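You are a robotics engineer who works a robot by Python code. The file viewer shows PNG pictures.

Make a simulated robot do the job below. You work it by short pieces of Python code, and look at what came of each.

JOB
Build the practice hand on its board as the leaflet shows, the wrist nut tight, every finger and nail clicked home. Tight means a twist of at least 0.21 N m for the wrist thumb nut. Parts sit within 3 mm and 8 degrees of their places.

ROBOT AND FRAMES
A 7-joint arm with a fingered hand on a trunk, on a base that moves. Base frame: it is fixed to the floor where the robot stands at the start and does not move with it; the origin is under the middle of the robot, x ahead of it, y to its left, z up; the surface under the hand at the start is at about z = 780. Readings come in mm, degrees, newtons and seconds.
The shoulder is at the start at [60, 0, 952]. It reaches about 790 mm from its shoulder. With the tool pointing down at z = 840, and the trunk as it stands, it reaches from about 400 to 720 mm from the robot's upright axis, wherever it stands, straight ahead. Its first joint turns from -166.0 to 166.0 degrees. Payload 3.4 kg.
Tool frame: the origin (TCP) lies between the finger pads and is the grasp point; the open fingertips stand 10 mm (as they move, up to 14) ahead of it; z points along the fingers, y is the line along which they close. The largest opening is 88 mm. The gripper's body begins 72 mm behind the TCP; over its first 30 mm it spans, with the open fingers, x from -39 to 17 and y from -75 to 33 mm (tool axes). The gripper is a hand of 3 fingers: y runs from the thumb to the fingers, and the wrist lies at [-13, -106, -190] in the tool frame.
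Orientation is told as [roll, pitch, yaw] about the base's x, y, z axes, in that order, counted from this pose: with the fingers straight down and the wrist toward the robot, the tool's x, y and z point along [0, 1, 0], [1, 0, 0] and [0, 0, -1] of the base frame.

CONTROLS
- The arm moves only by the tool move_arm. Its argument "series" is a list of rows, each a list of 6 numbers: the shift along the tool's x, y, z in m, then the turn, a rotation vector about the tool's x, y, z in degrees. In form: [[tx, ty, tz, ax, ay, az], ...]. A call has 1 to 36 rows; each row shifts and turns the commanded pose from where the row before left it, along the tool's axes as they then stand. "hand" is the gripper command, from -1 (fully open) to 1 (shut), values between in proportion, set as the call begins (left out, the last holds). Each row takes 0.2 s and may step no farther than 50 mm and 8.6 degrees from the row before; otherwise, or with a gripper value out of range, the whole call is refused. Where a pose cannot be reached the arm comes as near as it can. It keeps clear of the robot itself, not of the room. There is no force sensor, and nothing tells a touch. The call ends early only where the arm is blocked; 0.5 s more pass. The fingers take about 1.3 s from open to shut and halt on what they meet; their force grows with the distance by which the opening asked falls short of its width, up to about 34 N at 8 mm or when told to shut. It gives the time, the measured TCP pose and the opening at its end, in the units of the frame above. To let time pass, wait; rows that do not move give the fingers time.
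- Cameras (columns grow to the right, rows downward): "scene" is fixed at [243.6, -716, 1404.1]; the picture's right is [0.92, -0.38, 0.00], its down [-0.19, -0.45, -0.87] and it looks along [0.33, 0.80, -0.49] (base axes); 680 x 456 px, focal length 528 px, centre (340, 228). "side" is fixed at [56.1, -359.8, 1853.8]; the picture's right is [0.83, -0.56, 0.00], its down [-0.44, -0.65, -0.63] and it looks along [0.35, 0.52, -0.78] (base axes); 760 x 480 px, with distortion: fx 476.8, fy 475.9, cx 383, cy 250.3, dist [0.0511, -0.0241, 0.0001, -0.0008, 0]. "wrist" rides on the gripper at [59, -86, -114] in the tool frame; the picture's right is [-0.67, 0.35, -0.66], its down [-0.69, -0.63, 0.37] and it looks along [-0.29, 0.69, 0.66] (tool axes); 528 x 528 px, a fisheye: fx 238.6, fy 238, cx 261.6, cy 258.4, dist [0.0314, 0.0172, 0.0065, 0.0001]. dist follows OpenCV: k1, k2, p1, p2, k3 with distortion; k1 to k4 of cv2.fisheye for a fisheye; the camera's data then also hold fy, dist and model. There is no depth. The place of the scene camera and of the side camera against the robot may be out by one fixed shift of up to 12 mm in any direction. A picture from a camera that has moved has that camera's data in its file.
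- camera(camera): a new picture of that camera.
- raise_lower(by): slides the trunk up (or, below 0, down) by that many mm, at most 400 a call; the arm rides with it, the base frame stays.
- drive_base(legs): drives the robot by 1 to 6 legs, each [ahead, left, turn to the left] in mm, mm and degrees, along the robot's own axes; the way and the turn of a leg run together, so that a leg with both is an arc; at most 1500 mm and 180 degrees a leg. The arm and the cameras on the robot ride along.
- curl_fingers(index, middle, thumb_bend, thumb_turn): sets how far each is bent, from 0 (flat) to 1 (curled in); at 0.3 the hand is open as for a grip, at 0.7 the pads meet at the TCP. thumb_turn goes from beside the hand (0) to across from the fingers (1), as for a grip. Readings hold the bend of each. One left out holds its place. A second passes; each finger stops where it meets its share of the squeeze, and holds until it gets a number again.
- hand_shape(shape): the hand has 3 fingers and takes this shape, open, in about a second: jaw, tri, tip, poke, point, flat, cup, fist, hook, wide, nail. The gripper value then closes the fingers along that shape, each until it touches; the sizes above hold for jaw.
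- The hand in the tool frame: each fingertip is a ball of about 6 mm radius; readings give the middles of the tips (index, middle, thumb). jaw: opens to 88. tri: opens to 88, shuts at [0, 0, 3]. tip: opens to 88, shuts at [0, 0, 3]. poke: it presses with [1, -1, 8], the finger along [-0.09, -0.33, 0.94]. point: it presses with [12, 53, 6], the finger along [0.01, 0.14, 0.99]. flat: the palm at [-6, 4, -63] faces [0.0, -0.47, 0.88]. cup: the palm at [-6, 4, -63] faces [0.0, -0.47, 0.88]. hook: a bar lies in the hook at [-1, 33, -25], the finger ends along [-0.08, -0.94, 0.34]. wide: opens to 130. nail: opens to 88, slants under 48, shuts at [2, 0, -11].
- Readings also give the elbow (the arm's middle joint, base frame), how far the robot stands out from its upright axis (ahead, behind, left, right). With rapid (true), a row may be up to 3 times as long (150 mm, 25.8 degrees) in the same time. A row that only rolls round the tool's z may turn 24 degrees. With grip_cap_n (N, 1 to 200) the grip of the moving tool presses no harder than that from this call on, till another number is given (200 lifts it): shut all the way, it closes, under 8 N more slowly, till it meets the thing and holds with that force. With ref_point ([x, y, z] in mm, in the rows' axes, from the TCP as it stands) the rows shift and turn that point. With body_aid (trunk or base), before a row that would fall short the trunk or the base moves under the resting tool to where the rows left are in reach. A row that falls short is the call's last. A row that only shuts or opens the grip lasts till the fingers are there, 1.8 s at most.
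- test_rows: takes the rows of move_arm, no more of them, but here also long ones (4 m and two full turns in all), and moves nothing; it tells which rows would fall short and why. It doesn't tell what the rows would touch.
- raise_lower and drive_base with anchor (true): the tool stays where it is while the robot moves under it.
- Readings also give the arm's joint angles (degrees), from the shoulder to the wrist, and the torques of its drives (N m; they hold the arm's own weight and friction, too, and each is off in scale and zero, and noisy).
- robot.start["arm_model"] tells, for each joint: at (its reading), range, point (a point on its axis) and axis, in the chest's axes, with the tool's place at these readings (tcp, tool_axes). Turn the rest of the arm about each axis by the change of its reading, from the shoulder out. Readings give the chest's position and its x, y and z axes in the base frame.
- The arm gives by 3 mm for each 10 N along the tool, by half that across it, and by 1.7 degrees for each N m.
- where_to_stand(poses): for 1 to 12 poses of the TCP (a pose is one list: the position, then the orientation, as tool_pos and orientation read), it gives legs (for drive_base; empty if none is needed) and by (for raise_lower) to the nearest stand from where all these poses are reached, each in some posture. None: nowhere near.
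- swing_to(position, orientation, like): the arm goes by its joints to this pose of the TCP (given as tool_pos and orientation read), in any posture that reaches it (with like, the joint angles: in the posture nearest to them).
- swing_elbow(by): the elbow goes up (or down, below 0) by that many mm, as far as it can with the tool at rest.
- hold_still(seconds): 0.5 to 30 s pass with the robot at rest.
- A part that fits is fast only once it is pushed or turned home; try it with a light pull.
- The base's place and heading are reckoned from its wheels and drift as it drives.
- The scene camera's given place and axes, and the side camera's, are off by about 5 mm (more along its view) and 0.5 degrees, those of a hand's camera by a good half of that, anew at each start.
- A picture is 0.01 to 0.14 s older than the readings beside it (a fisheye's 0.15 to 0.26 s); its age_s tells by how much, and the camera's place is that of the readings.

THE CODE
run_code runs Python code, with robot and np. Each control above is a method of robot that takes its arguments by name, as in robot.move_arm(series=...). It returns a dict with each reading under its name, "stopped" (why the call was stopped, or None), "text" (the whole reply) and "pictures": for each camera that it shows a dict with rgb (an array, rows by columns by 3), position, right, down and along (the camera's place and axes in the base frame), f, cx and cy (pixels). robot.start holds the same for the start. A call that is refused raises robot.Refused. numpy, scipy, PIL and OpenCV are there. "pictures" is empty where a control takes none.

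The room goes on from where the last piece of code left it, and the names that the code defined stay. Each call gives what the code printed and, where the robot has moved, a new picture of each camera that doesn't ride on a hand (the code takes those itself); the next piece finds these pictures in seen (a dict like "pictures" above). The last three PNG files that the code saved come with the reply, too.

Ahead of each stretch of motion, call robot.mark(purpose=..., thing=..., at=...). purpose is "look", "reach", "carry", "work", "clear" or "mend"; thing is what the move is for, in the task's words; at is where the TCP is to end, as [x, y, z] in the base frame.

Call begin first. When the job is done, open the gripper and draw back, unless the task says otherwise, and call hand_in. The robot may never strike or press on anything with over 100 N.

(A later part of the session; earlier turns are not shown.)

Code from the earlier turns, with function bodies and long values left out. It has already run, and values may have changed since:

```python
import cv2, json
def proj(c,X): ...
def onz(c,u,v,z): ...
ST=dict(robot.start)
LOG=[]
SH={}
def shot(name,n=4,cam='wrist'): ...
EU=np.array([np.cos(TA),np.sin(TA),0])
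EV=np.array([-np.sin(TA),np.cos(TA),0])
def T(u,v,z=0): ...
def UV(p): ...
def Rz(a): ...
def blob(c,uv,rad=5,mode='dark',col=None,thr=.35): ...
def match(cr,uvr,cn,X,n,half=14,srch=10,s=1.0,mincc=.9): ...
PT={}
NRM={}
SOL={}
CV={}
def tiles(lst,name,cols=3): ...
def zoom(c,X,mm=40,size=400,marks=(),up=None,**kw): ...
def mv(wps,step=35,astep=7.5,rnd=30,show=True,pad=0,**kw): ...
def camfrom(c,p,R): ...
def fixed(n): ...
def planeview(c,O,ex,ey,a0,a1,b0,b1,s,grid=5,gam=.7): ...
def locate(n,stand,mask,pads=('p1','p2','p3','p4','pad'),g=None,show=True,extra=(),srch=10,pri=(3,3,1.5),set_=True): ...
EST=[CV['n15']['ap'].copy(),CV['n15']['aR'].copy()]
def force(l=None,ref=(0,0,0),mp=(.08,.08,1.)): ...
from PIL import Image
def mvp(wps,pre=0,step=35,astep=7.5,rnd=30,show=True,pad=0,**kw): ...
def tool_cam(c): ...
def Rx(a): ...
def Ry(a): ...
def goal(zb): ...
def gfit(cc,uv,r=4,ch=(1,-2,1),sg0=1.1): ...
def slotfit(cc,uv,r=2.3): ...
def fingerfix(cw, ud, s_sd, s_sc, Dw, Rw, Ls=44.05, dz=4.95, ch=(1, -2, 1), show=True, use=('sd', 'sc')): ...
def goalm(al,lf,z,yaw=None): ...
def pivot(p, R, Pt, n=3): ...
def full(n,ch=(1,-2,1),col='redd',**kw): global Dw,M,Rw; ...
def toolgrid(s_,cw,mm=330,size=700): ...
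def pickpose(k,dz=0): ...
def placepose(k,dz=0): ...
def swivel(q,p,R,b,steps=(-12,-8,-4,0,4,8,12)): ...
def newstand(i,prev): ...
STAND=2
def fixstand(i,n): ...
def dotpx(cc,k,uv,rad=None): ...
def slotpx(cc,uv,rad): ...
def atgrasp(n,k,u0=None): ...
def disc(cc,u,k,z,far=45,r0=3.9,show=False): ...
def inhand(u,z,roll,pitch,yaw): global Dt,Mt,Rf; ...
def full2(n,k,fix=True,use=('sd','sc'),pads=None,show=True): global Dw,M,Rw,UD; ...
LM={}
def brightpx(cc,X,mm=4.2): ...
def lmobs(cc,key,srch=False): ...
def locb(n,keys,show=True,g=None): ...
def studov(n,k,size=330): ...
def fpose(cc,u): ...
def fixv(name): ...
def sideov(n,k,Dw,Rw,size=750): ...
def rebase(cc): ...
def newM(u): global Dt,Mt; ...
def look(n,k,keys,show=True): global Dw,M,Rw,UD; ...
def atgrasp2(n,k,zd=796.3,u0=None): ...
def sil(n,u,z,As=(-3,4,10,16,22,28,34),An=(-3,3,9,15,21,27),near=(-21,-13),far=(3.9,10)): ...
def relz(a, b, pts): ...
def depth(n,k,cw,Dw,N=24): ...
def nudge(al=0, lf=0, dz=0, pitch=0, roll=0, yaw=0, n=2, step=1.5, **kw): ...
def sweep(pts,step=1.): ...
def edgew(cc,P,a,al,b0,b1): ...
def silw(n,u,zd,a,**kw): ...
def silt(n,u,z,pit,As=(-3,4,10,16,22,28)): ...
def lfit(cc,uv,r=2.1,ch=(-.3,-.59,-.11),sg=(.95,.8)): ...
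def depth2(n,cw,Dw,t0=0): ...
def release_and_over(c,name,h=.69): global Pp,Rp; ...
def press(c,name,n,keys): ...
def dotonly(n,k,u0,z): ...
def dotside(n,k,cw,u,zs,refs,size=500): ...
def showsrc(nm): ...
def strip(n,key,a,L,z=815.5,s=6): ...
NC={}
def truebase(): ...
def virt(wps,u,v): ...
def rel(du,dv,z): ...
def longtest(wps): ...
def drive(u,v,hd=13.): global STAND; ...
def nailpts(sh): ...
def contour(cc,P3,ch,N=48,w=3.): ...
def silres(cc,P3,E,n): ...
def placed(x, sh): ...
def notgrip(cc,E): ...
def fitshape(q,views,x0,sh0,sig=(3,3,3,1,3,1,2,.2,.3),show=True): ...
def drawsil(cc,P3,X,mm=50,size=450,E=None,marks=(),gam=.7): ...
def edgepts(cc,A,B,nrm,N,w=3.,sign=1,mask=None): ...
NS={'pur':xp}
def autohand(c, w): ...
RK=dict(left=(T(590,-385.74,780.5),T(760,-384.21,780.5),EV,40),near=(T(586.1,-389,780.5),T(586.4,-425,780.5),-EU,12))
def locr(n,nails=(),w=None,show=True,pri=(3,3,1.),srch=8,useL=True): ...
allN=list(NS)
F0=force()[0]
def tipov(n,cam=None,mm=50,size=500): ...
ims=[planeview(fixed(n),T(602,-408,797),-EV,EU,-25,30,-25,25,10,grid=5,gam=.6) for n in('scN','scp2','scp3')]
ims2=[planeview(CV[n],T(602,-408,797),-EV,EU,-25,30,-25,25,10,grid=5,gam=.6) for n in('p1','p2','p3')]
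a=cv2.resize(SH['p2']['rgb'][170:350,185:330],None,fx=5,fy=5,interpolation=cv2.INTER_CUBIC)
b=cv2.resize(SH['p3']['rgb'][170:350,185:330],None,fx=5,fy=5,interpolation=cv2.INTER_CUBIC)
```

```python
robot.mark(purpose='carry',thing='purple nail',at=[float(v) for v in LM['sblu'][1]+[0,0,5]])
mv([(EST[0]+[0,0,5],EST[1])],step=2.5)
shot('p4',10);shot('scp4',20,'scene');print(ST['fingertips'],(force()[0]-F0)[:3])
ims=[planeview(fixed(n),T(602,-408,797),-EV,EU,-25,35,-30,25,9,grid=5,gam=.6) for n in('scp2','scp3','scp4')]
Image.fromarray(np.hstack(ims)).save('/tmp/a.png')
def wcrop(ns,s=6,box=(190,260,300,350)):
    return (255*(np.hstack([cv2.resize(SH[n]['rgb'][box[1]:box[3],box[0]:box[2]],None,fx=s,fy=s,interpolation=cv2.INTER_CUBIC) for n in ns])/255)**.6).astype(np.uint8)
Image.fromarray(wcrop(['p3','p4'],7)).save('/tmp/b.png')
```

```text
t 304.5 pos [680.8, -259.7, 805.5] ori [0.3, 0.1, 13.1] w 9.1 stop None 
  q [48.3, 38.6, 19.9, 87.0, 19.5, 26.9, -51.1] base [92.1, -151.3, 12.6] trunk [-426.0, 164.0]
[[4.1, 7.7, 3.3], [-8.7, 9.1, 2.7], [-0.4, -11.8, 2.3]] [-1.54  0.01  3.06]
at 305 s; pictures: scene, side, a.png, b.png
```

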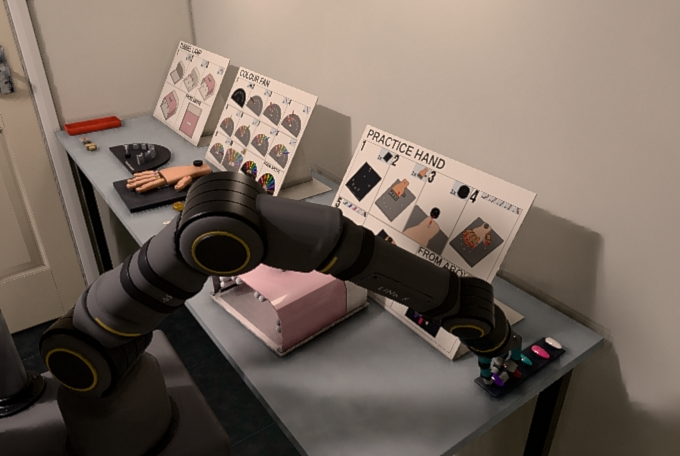

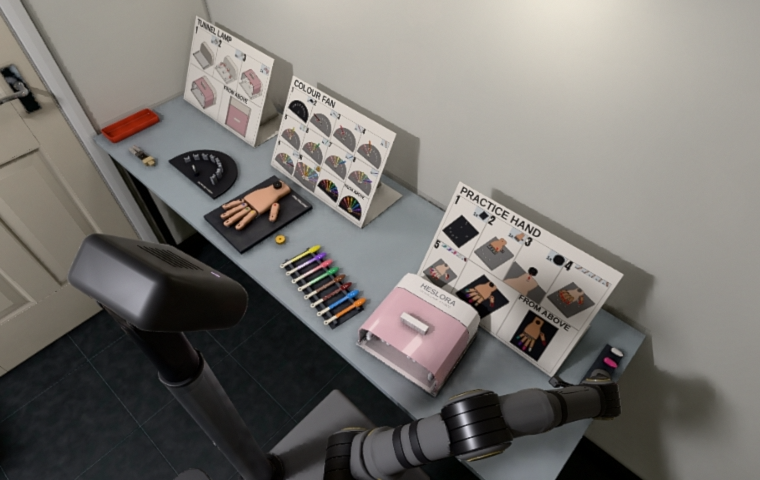

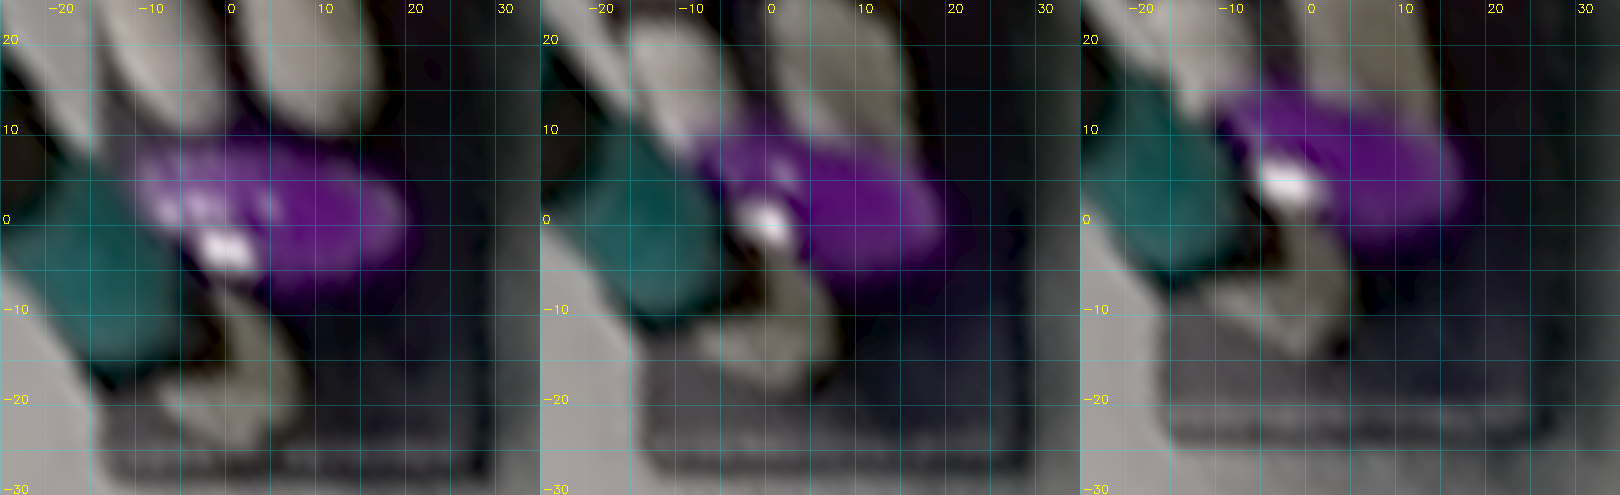

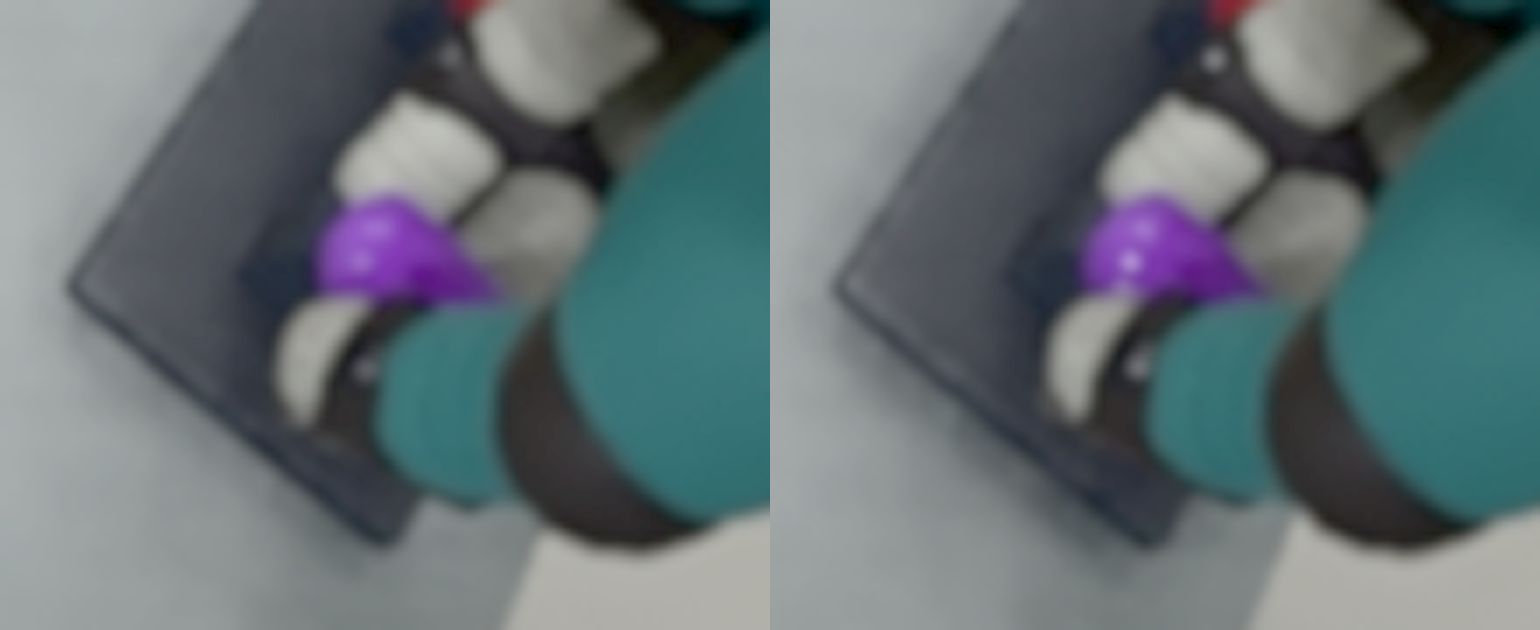

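```python
robot.mark(purpose='mend',thing='purple nail',at=[float(v) for v in T(602.7,-408.6,803.5)])
mv([(EST[0]-[0,0,5.3],EST[1])],step=2.7)
mvp([(EST[0]+[0,0,2.6]+.6*EU,EST[1])],pre=2,step=2,hand=.71)
shot('p5',10);shot('scp5',20,'scene');shot('sdp5',20,'side');print(ST['fingertips'],(force()[0]-F0)[:3])
def rackshift(n):
    cc=fixed(n)
    X,_=edgepts(cc,T(586.7+RS[0],-392,780.5),T(586.7+RS[0],-424,780.5),-EU,10,4);U=np.array([UV(x) for x in X]);a=np.median(U[:,0])
    X,_=edgepts(cc,T(592,-429+RS[1],780.5),T(760,-428+RS[1],780.5),-EV,40,4);U=np.array([UV(x) for x in X]);print(n,'near',a,'right',np.polyfit(U[:,0]-600,U[:,1],1)*[1000,1])
RS=np.zeros(3)
for n in('scN','scp2','scp5'):rackshift(n)
ims=[planeview(fixed(n),T(602,-408,797),-EV,EU,-25,35,-30,25,9,grid=5,gam=.6) for n in('scp2','scp3','scp5')]
Image.fromarray(np.hstack(ims)).save('/tmp/a.png')
Image.fromarray(wcrop(['p2','p5'],7)).save('/tmp/b.png')
```

```text
t 305.4 pos [679.6, -260.6, 800.6] ori [0.3, 0.1, 13.1] w 9.4 stop None 
  q [48.3, 39.1, 20.0, 87.2, 19.5, 26.3, -51.4] base [92.0, -151.3, 12.6] trunk [-426.0, 164.0]
t 307.3 pos [679.3, -259.8, 802.4] ori [0.3, 0.1, 13.1] w 17.5 stop None 
  q [48.3, 38.9, 20.0, 87.2, 19.5, 26.5, -51.3] base [92.0, -151.3, 12.6] trunk [-426.0, 164.0]
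[[5.4, 14.6, 3.5], [-10.3, 15.0, 3.8], [0.2, -15.9, 2.9]] [-1.52  0.03  2.49]
scN near 586.7275448279981 right [   8.35 -429.9 ]
scp2 near 586.7750131714591 right [   6.88 -429.92]
scp5 near 588.1262444792619 right [   7.96 -430.01]
at 307 s; pictures: scene, side, a.png, b.png
```

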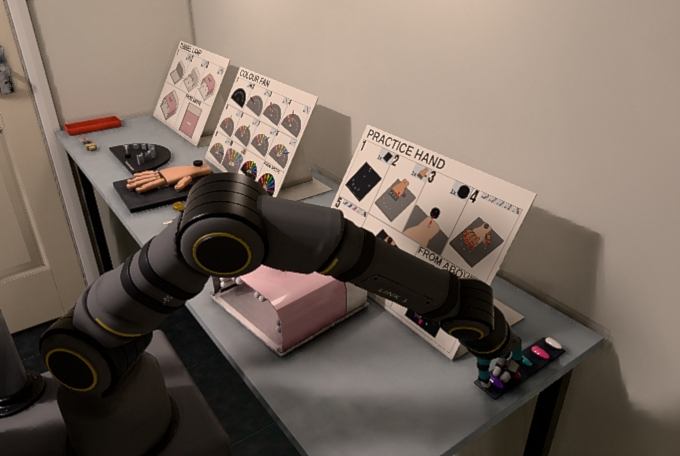

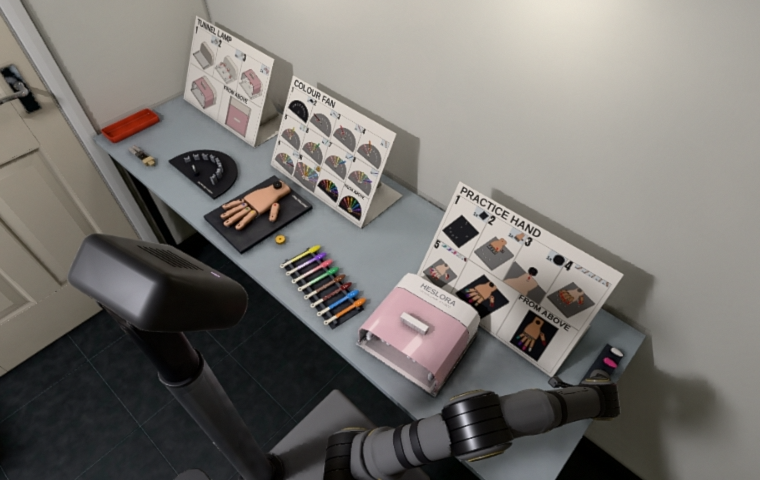

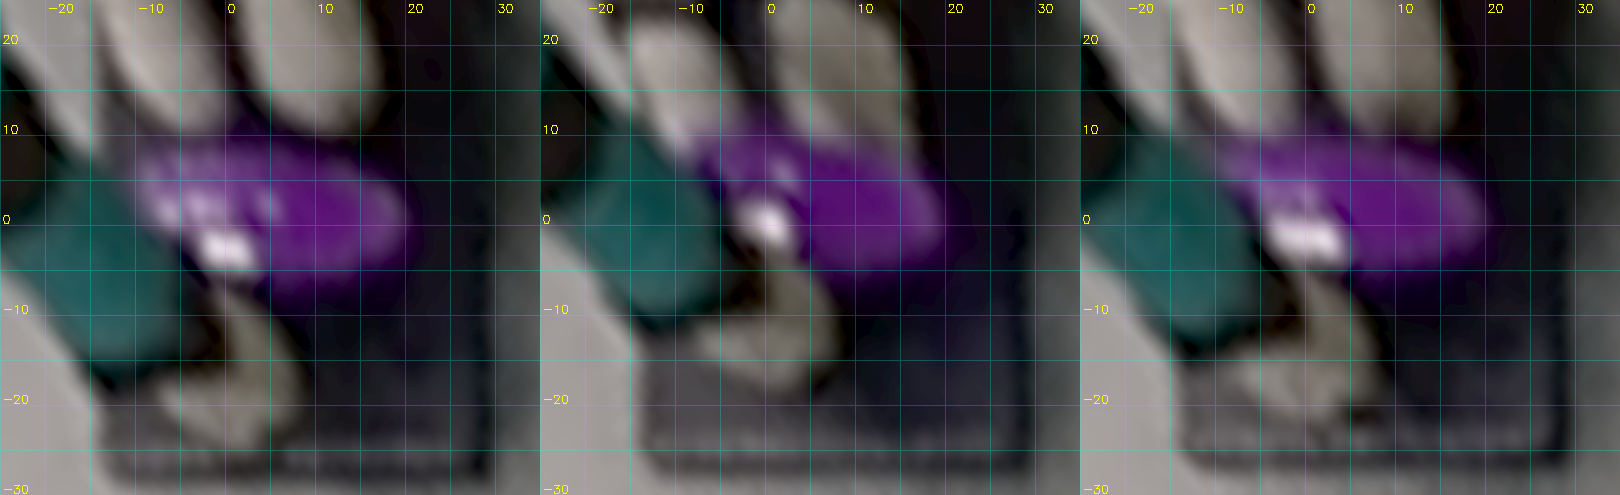

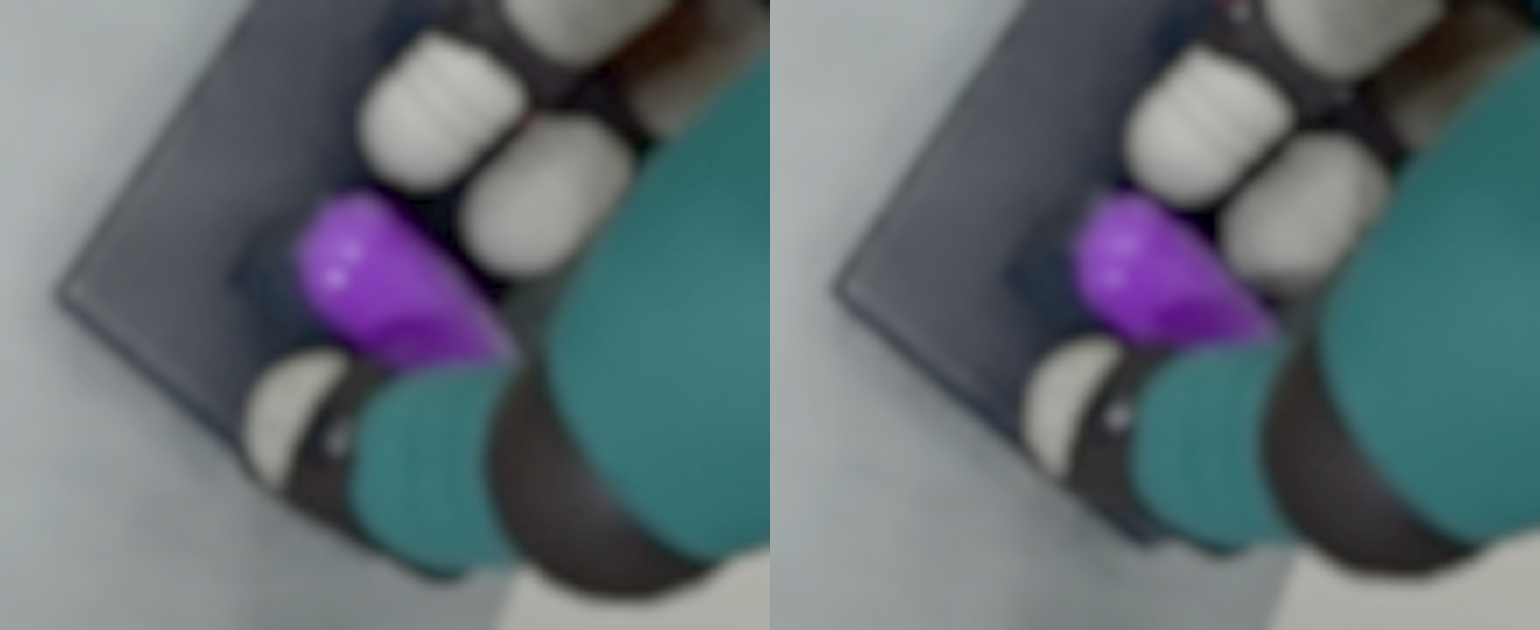

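```python
def moverack(du,dv=0,dyaw=0):
    o=T(602,-408,0);Q=Rz(dyaw);f=lambda X:o+Q@(X-o)+T(du,dv,0)
    for q in NS: NS[q]=NS[q].copy();NS[q][:3]=UV(f(T(*NS[q][:3])));NS[q][3]+=dyaw
    for q in RK: A,B,nr,N=RK[q];RK[q]=(f(A),f(B),Q@nr,N)
    RS[:]+=[du,dv,dyaw]
moverack(1.35)
c=locr('p5',['tea','pin','whi']);P3=placed(NS['pur'][:4],NS['pur'][4:])
tiles([drawsil(c,P3,NC['pur'],50,500),drawsil(fixed('scp5'),P3,NC['pur'],50,500),tipov('p5'),tipov('p5',fixed('scp5'))],'/tmp/a.png',4)
```

```text
p5 d [ 1.33 -1.06 -1.06 -0.07  0.08  0.12] sd [0.12 0.08 0.2 ] {'L': (12, 1.0), 'left': (40, 0.2), 'near': (6, 0.3), 'tea': (9, 0.8), 'pin': (17, 0.2), 'whi': (29, 0.4)} 
  at uv [ 601.83 -408.22  801.61] [ 0.25  0.2  13.21]
at 307 s; pictures: a.png
```

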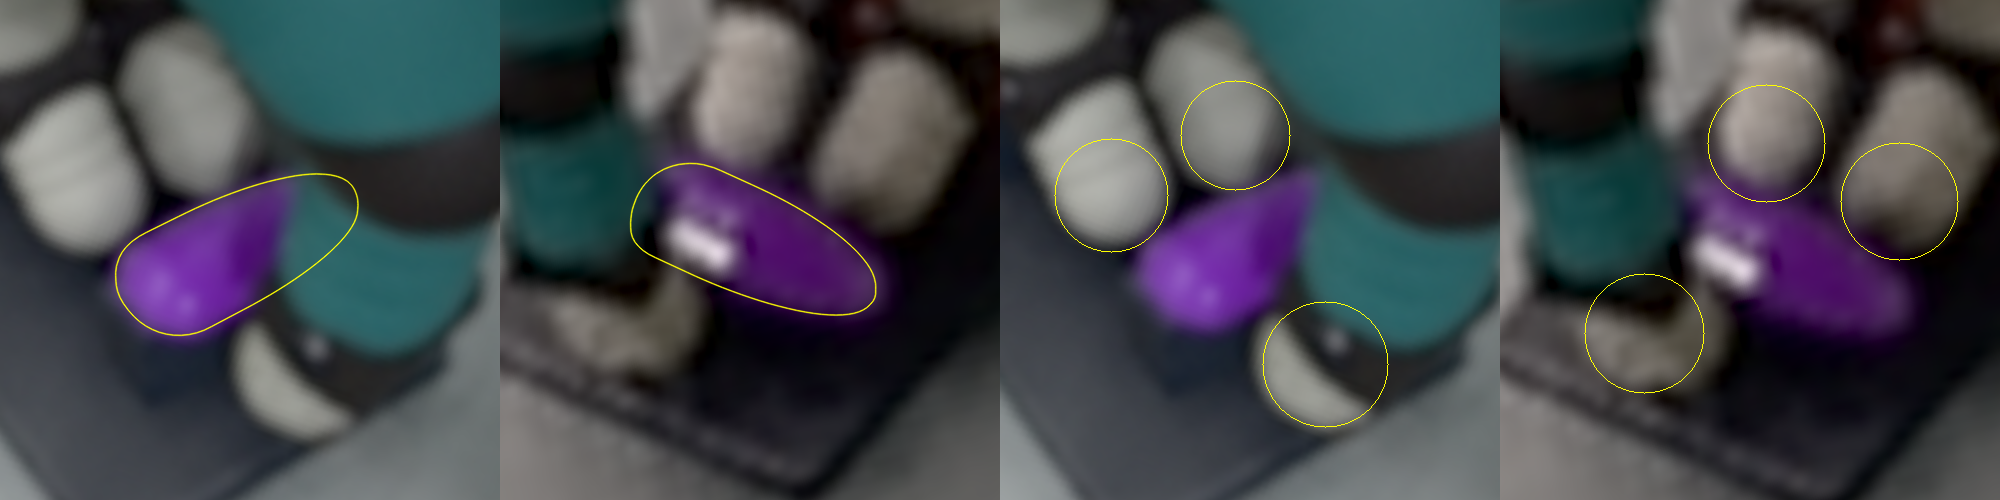

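```python
rebase(CV['p5'])
robot.mark(purpose='reach',thing='purple nail',at=[float(v) for v in T(603.3,-408.4,803.2)])
mv([(T(603.3,-408.4,803.2),EST[1])],step=2.5);F0=force()[0]
mvp([(EST[0],EST[1])],hand=.95,grip_cap_n=3,pad=1)
shot('p6',10);c=locr('p6',['tea','pin','whi']);print(ST['fingertips'],(force()[0]-F0)[:3])
shot('scp6',20,'scene');rackshift('scp6')
tiles([drawsil(c,P3,NC['pur'],50,500),drawsil(fixed('scp6'),P3,NC['pur'],50,500),tipov('p6'),tipov('p6',fixed('scp6'))],'/tmp/a.png',4)
```

```text
t 307.8 pos [681.8, -260.0, 803.0] ori [0.3, 0.1, 13.1] w 17.5 stop None 
  q [47.9, 39.0, 19.8, 86.5, 19.3, 26.9, -50.9] base [92.0, -151.3, 12.6] trunk [-426.0, 164.0]
t 309.0 pos [682.3, -259.4, 804.8] ori [0.3, 0.1, 13.1] w 5.9 stop None 
  q [47.9, 38.9, 19.7, 86.5, 19.3, 27.0, -50.8] base [92.0, -151.3, 12.6] trunk [-426.0, 164.0]
p6 d [ 0.74 -1.7  -0.28  0.12  0.02  0.18] sd [0.11 0.08 0.21] {'L': (14, 1.5), 'left': (40, 0.3), 'near': (8, 0.7), 'tea': (9, 0.3), 'pin': (17, 0.4), 'whi': (28, 0.3)} 
  at uv [ 602.99 -408.7   804.54] [ 0.43  0.13 13.19]
[[5.2, 8.7, 2.7], [-9.4, 9.6, 4.1], [1.0, -9.3, 2.5]] [ 0.42  0.05 -0.99]
scp6 near 589.0899401992924 right [   8.12 -429.94]
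at 309 s; pictures: scene, side, a.png
```

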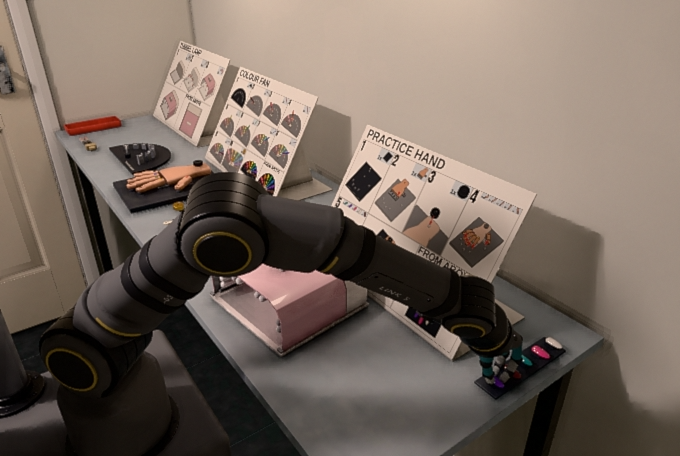

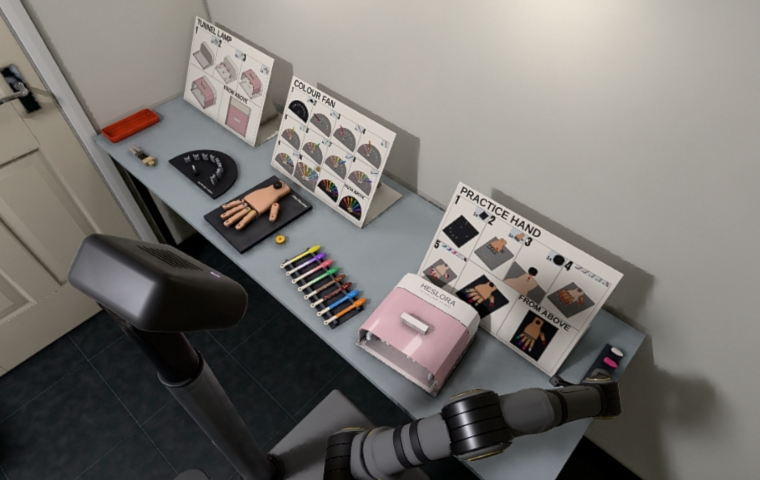

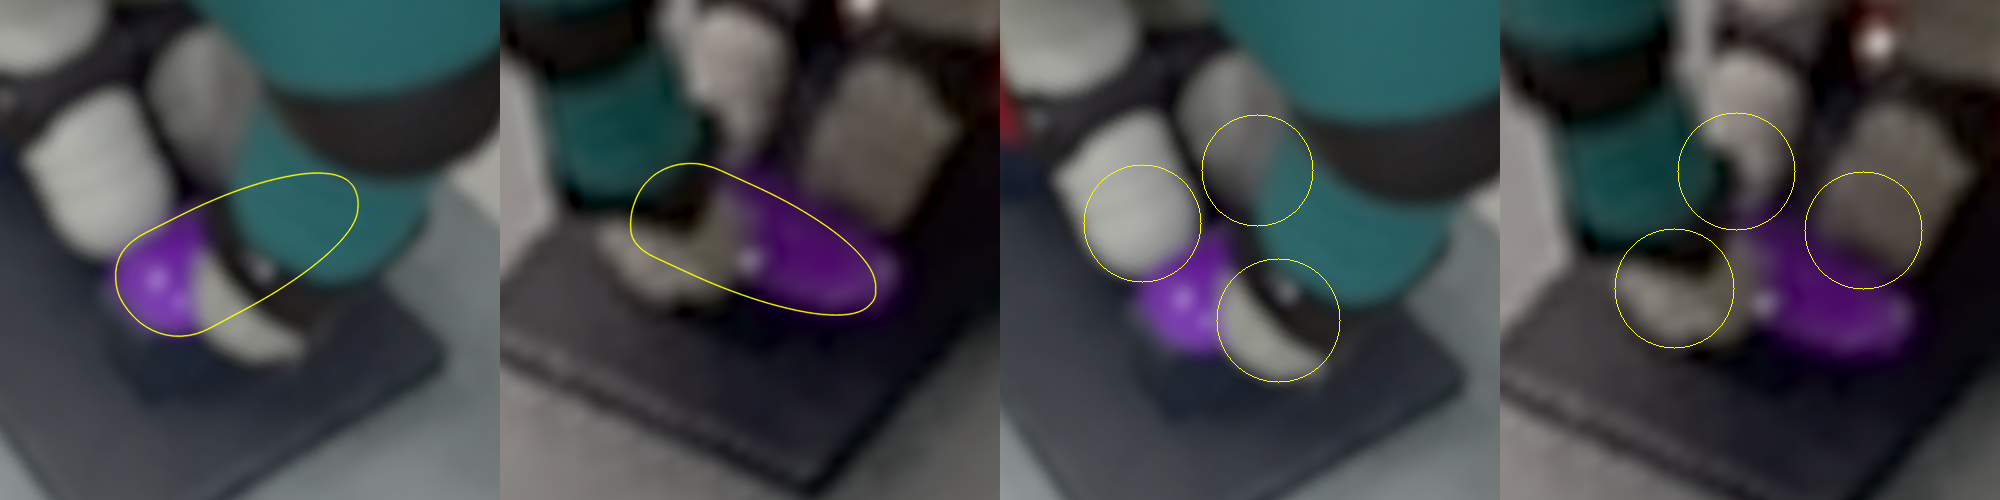

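```python
moverack(.95)
robot.mark(purpose='mend',thing='purple nail',at=[float(v) for v in T(604.3,-408.4,802.2)])
mvp([(EST[0]-[0,0,2.0]+.3*EU,EST[1])],pre=1,step=2,hand=.73,pad=2)
shot('p7',10);c=locr('p7',['tea','pin','whi']);print(ST['fingertips']);F0=force()[0];shot('scp7',20,'scene');rackshift('scp7')
P3=placed(NS['pur'][:4],NS['pur'][4:]);print(NS['pur'][:4])
tiles([drawsil(c,P3,NC['pur'],50,500),drawsil(fixed('scp7'),P3,NC['pur'],50,500),tipov('p7'),tipov('p7',fixed('scp7'))],'/tmp/a.png',4)
```

```text
t 311.0 pos [682.1, -260.5, 803.0] ori [0.3, 0.1, 13.1] w 15.3 stop None 
  q [48.0, 39.1, 19.8, 86.6, 19.3, 26.7, -51.0] base [92.0, -151.3, 12.6] trunk [-426.0, 164.0]
p7 d [ 0.58 -1.08  0.57 -0.08  0.07  0.19] sd [0.11 0.08 0.2 ] {'L': (12, 1.0), 'left': (40, 0.3), 'near': (8, 0.2), 'tea': (9, 0.9), 'pin': (17, 0.4), 'whi': (29, 0.4)} 
  at uv [ 603.86 -408.65  802.93] [ 0.27  0.18 13.23]
[[4.8, 13.1, 3.1], [-10.1, 14.7, 3.7], [0.2, -14.0, 2.5]]
scp7 near 589.1027988493394 right [   6.29 -429.8 ]
[ 604.44 -399.43  796.32   -0.92]
at 311 s; pictures: scene, side, a.png
```

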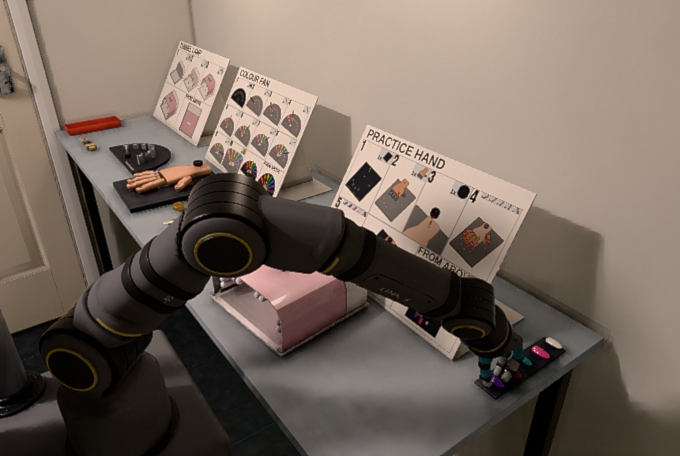

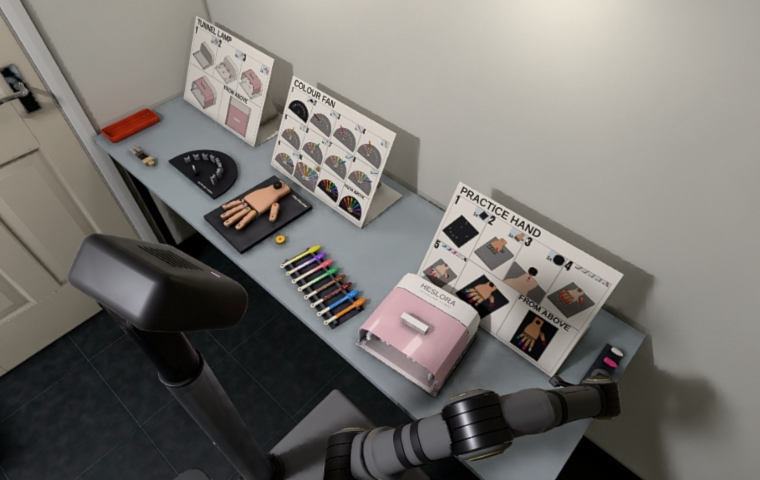

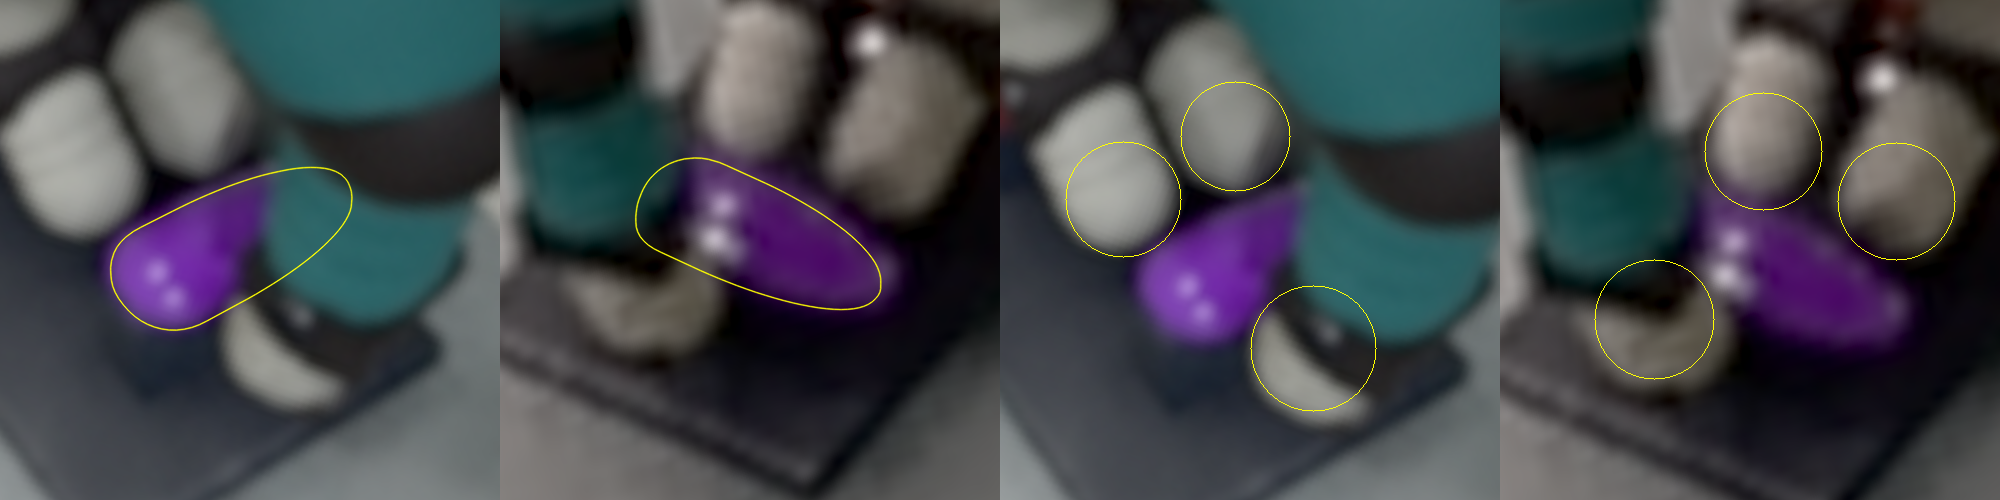

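```python
rebase(CV['p7'])
robot.mark(purpose='reach',thing='purple nail',at=[float(v) for v in T(604.3,-408.6,802.2)])
mvp([(EST[0]+T(.4,0,-.4),EST[1])],hand=.95,grip_cap_n=3,pad=1)
shot('p8',10);shot('scp8',20,'scene');rackshift('scp8');c=locr('p8',['tea','pin','whi']);print(ST['fingertips'],(force()[0]-F0)[:3])
tiles([drawsil(c,P3,NC['pur'],50,500),drawsil(fixed('scp8'),P3,NC['pur'],50,500),tipov('p8'),tipov('p8',fixed('scp8'))],'/tmp/a.png',4)
```

```text
t 312.1 pos [683.2, -259.2, 801.6] ori [0.3, 0.1, 13.1] w 7.9 stop None 
  q [47.7, 39.3, 19.6, 86.3, 19.2, 26.8, -50.8] base [92.0, -151.3, 12.6] trunk [-426.0, 164.0]
scp8 near 590.2892923153277 right [   5.62 -429.69]
p8 d [ 0.02 -1.49  0.17  0.12  0.13  0.22] sd [0.13 0.09 0.22] {'L': (12, 2.1), 'left': (40, 0.4), 'near': (7, 0.8), 'tea': (9, 1.1), 'pin': (17, 0.4), 'whi': (29, 0.5)} 
  at uv [ 603.77 -408.7   802.61] [ 0.48  0.2  13.26]
[[5.0, 10.9, 3.6], [-10.9, 11.1, 2.5], [0.0, -11.4, 3.4]] [ 0.48  0.05 -0.1 ]
at 312 s; pictures: scene, side, a.png
```

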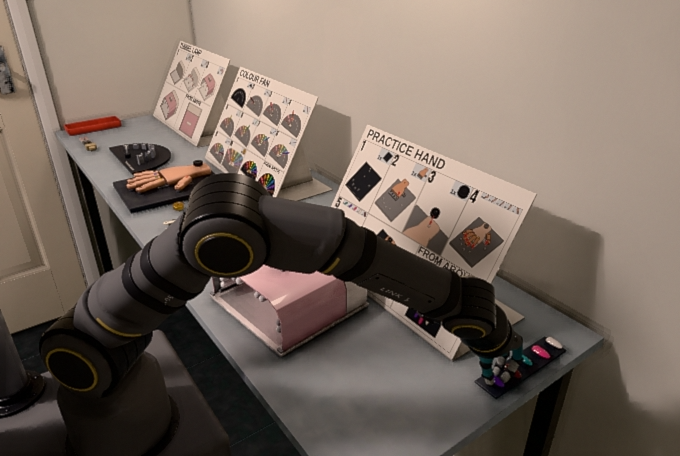

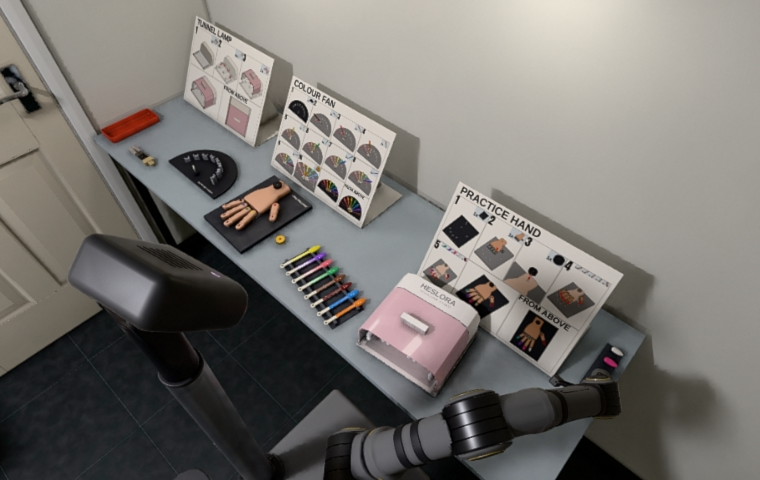

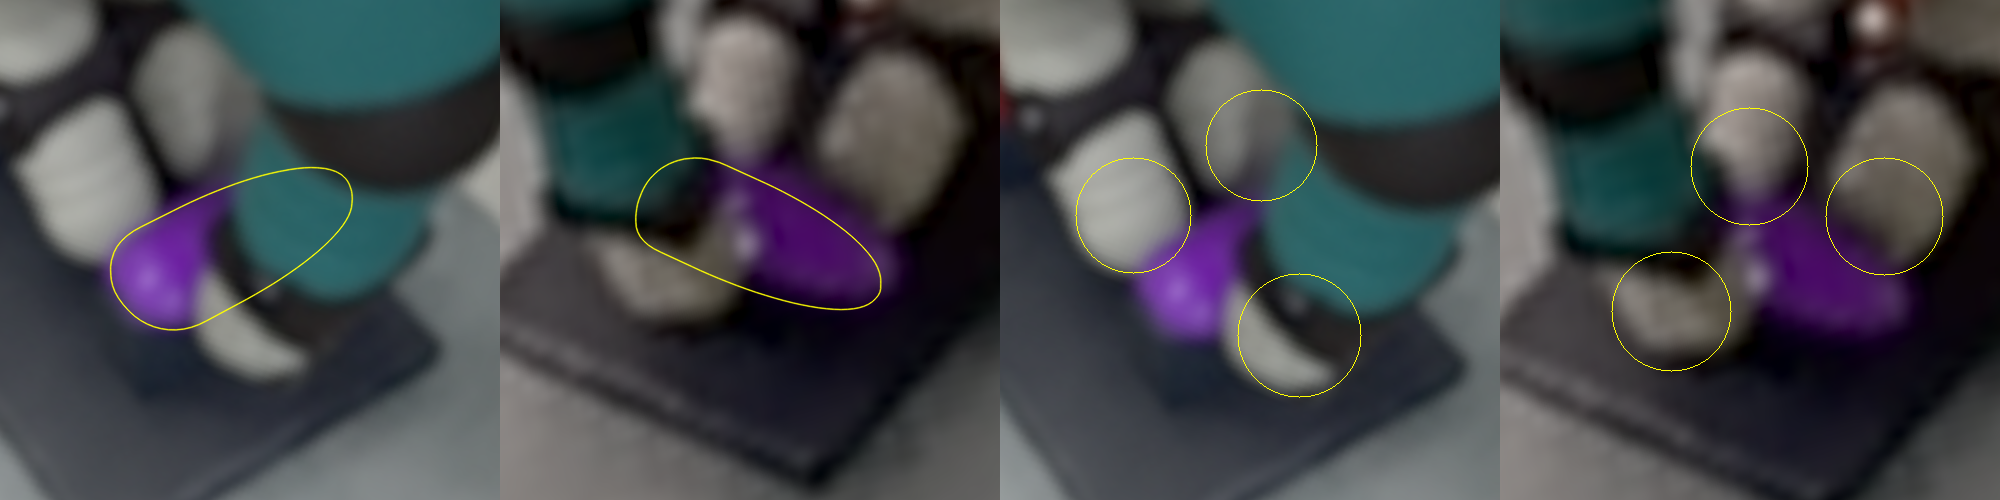

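```python
moverack(1.2,0.1,-.1);c=locr('p8',['tea','pin','whi'])
robot.mark(purpose='carry',thing='purple nail',at=[float(v) for v in LM['sblu'][1]+[0,0,6]])
mv([(EST[0]+[0,0,6.5],EST[1])],step=3.3)
shot('p9',10);shot('scp9',20,'scene');rackshift('scp9');print(ST['fingertips']);c=locr('p9',['tea','pin','whi'])
ims=[planeview(fixed(n),T(605,-408,797),-EV,EU,-25,35,-30,25,9,grid=5,gam=.6) for n in('scp7','scp8','scp9')]
Image.fromarray(np.hstack(ims)).save('/tmp/a.png')
Image.fromarray(wcrop(['p8','p9'],7)).save('/tmp/b.png')
```

```text
p8 d [ 0.87 -1.08  0.51 -0.18  0.12  0.17] sd [0.11 0.08 0.2 ] {'L': (12, 1.0), 'left': (40, 0.3), 'near': (7, 0.2), 'tea': (9, 1.0), 'pin': (17, 0.3), 'whi': (29, 0.4)} 
  at uv [ 604.68 -408.49  802.95] [ 0.18  0.26 13.21]
t 313.4 pos [683.1, -258.7, 808.7] ori [0.3, 0.1, 13.1] w 7.3 stop None 
  q [47.6, 38.7, 19.5, 86.0, 19.1, 27.6, -50.3] base [92.0, -151.3, 12.6] trunk [-426.0, 164.0]
scp9 near 590.3527768527483 right [   4.18 -429.47]
[[5.5, 8.1, 3.7], [-8.6, 9.4, 3.2], [-0.6, -6.2, 1.3]]
p9 d [ 0.65 -1.75  0.48 -0.1   0.02  0.19] sd [0.1  0.08 0.2 ] {'L': (14, 1.0), 'left': (40, 0.3), 'near': (11, 0.2), 'tea': (9, 0.9), 'pin': (17, 0.4), 'whi': (28, 0.3)} 
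  at uv [ 604.77 -408.86  808.77] [ 0.24  0.21 13.24]
at 313 s; pictures: scene, side, a.png, b.png
```

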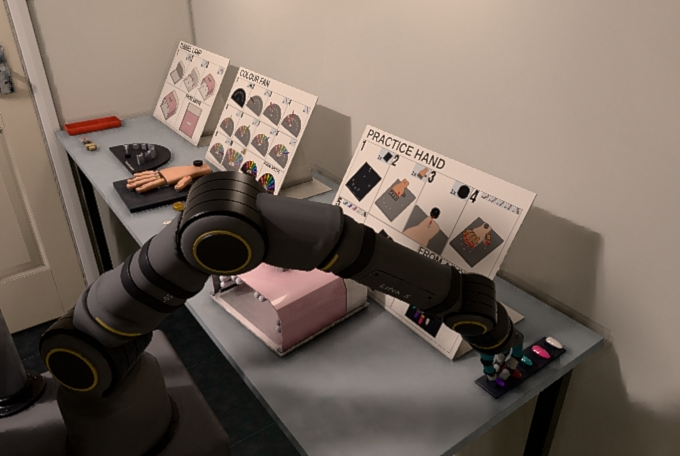

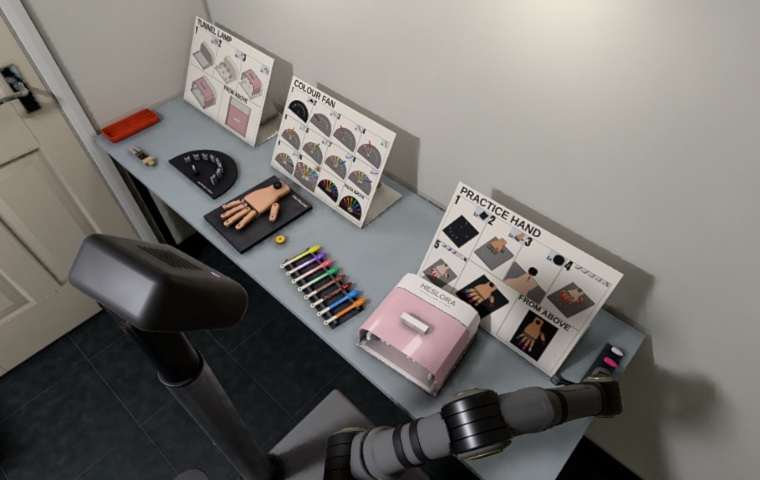

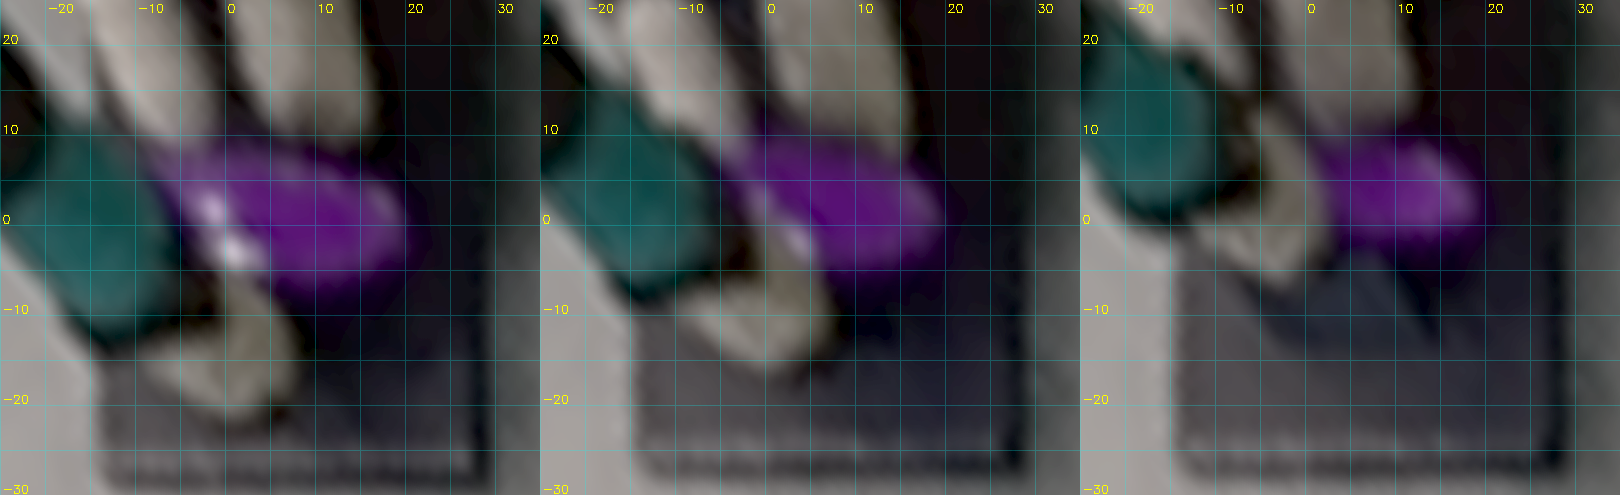

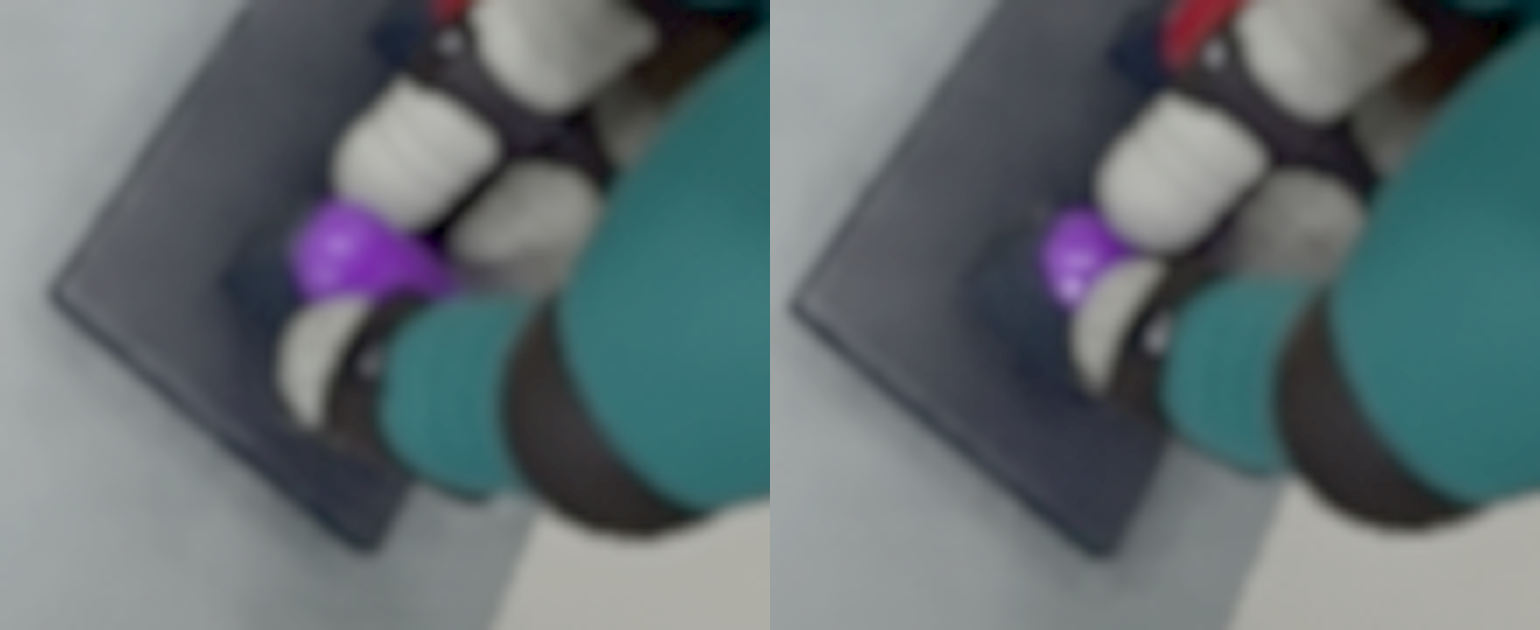

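```python
P3=placed(NS['pur'][:4],NS['pur'][4:]);shot('scp9',30,'scene');shot('p9',20);c=locr('p9',['tea','pin','whi'],show=False)
X=T(605.5,-410,798)
tiles([drawsil(c,P3,X,40,600,gam=.55),drawsil(fixed('scp9'),P3,X,40,600,gam=.55),tipov('p9',size=600),drawsil(CV['p8'],P3,X,40,600,gam=.55),drawsil(fixed('scp8'),P3,X,40,600,gam=.55),tipov('p9',fixed('scp9'),size=600)],'/tmp/a.png',3)
print(ST['text'])
```

```text
time_s: 313.4
tool_pos: [683.1, -258.7, 808.7]
orientation: [0.3, 0.1, 13.1]
width: 7.3
shape: wide
bend: [0.69, 0.67, 0.66, 1.0]
fingertips: [[5.5, 8.1, 3.7], [-8.6, 9.4, 3.2], [-0.6, -6.2, 1.3]]
joint angles: [47.6, 38.7, 19.5, 86.0, 19.1, 27.6, -50.3]
joint torques: [0.6, -8.31, 1.89, -5.03, 0.18, -0.28, -0.06]
elbow: [312.8, -234.2, 1136.5]
joints allow a turn about the tool's z of: [130.0, -60.0]
trunk travel left (down, up): [-426.0, 164.0]
robot x, y, heading: [92.0, -151.3, 12.6]
stands out: [595.0, 278.0, 271.0, 309.0]
chest position: [91.1, -148.0, 952.9]
chest axes: [[0.9749, 0.2225, 0.0002], [-0.2225, 0.9749, 0.0], [-0.0002, 0.0, 1.0]]
at 313 s; pictures: a.png
```

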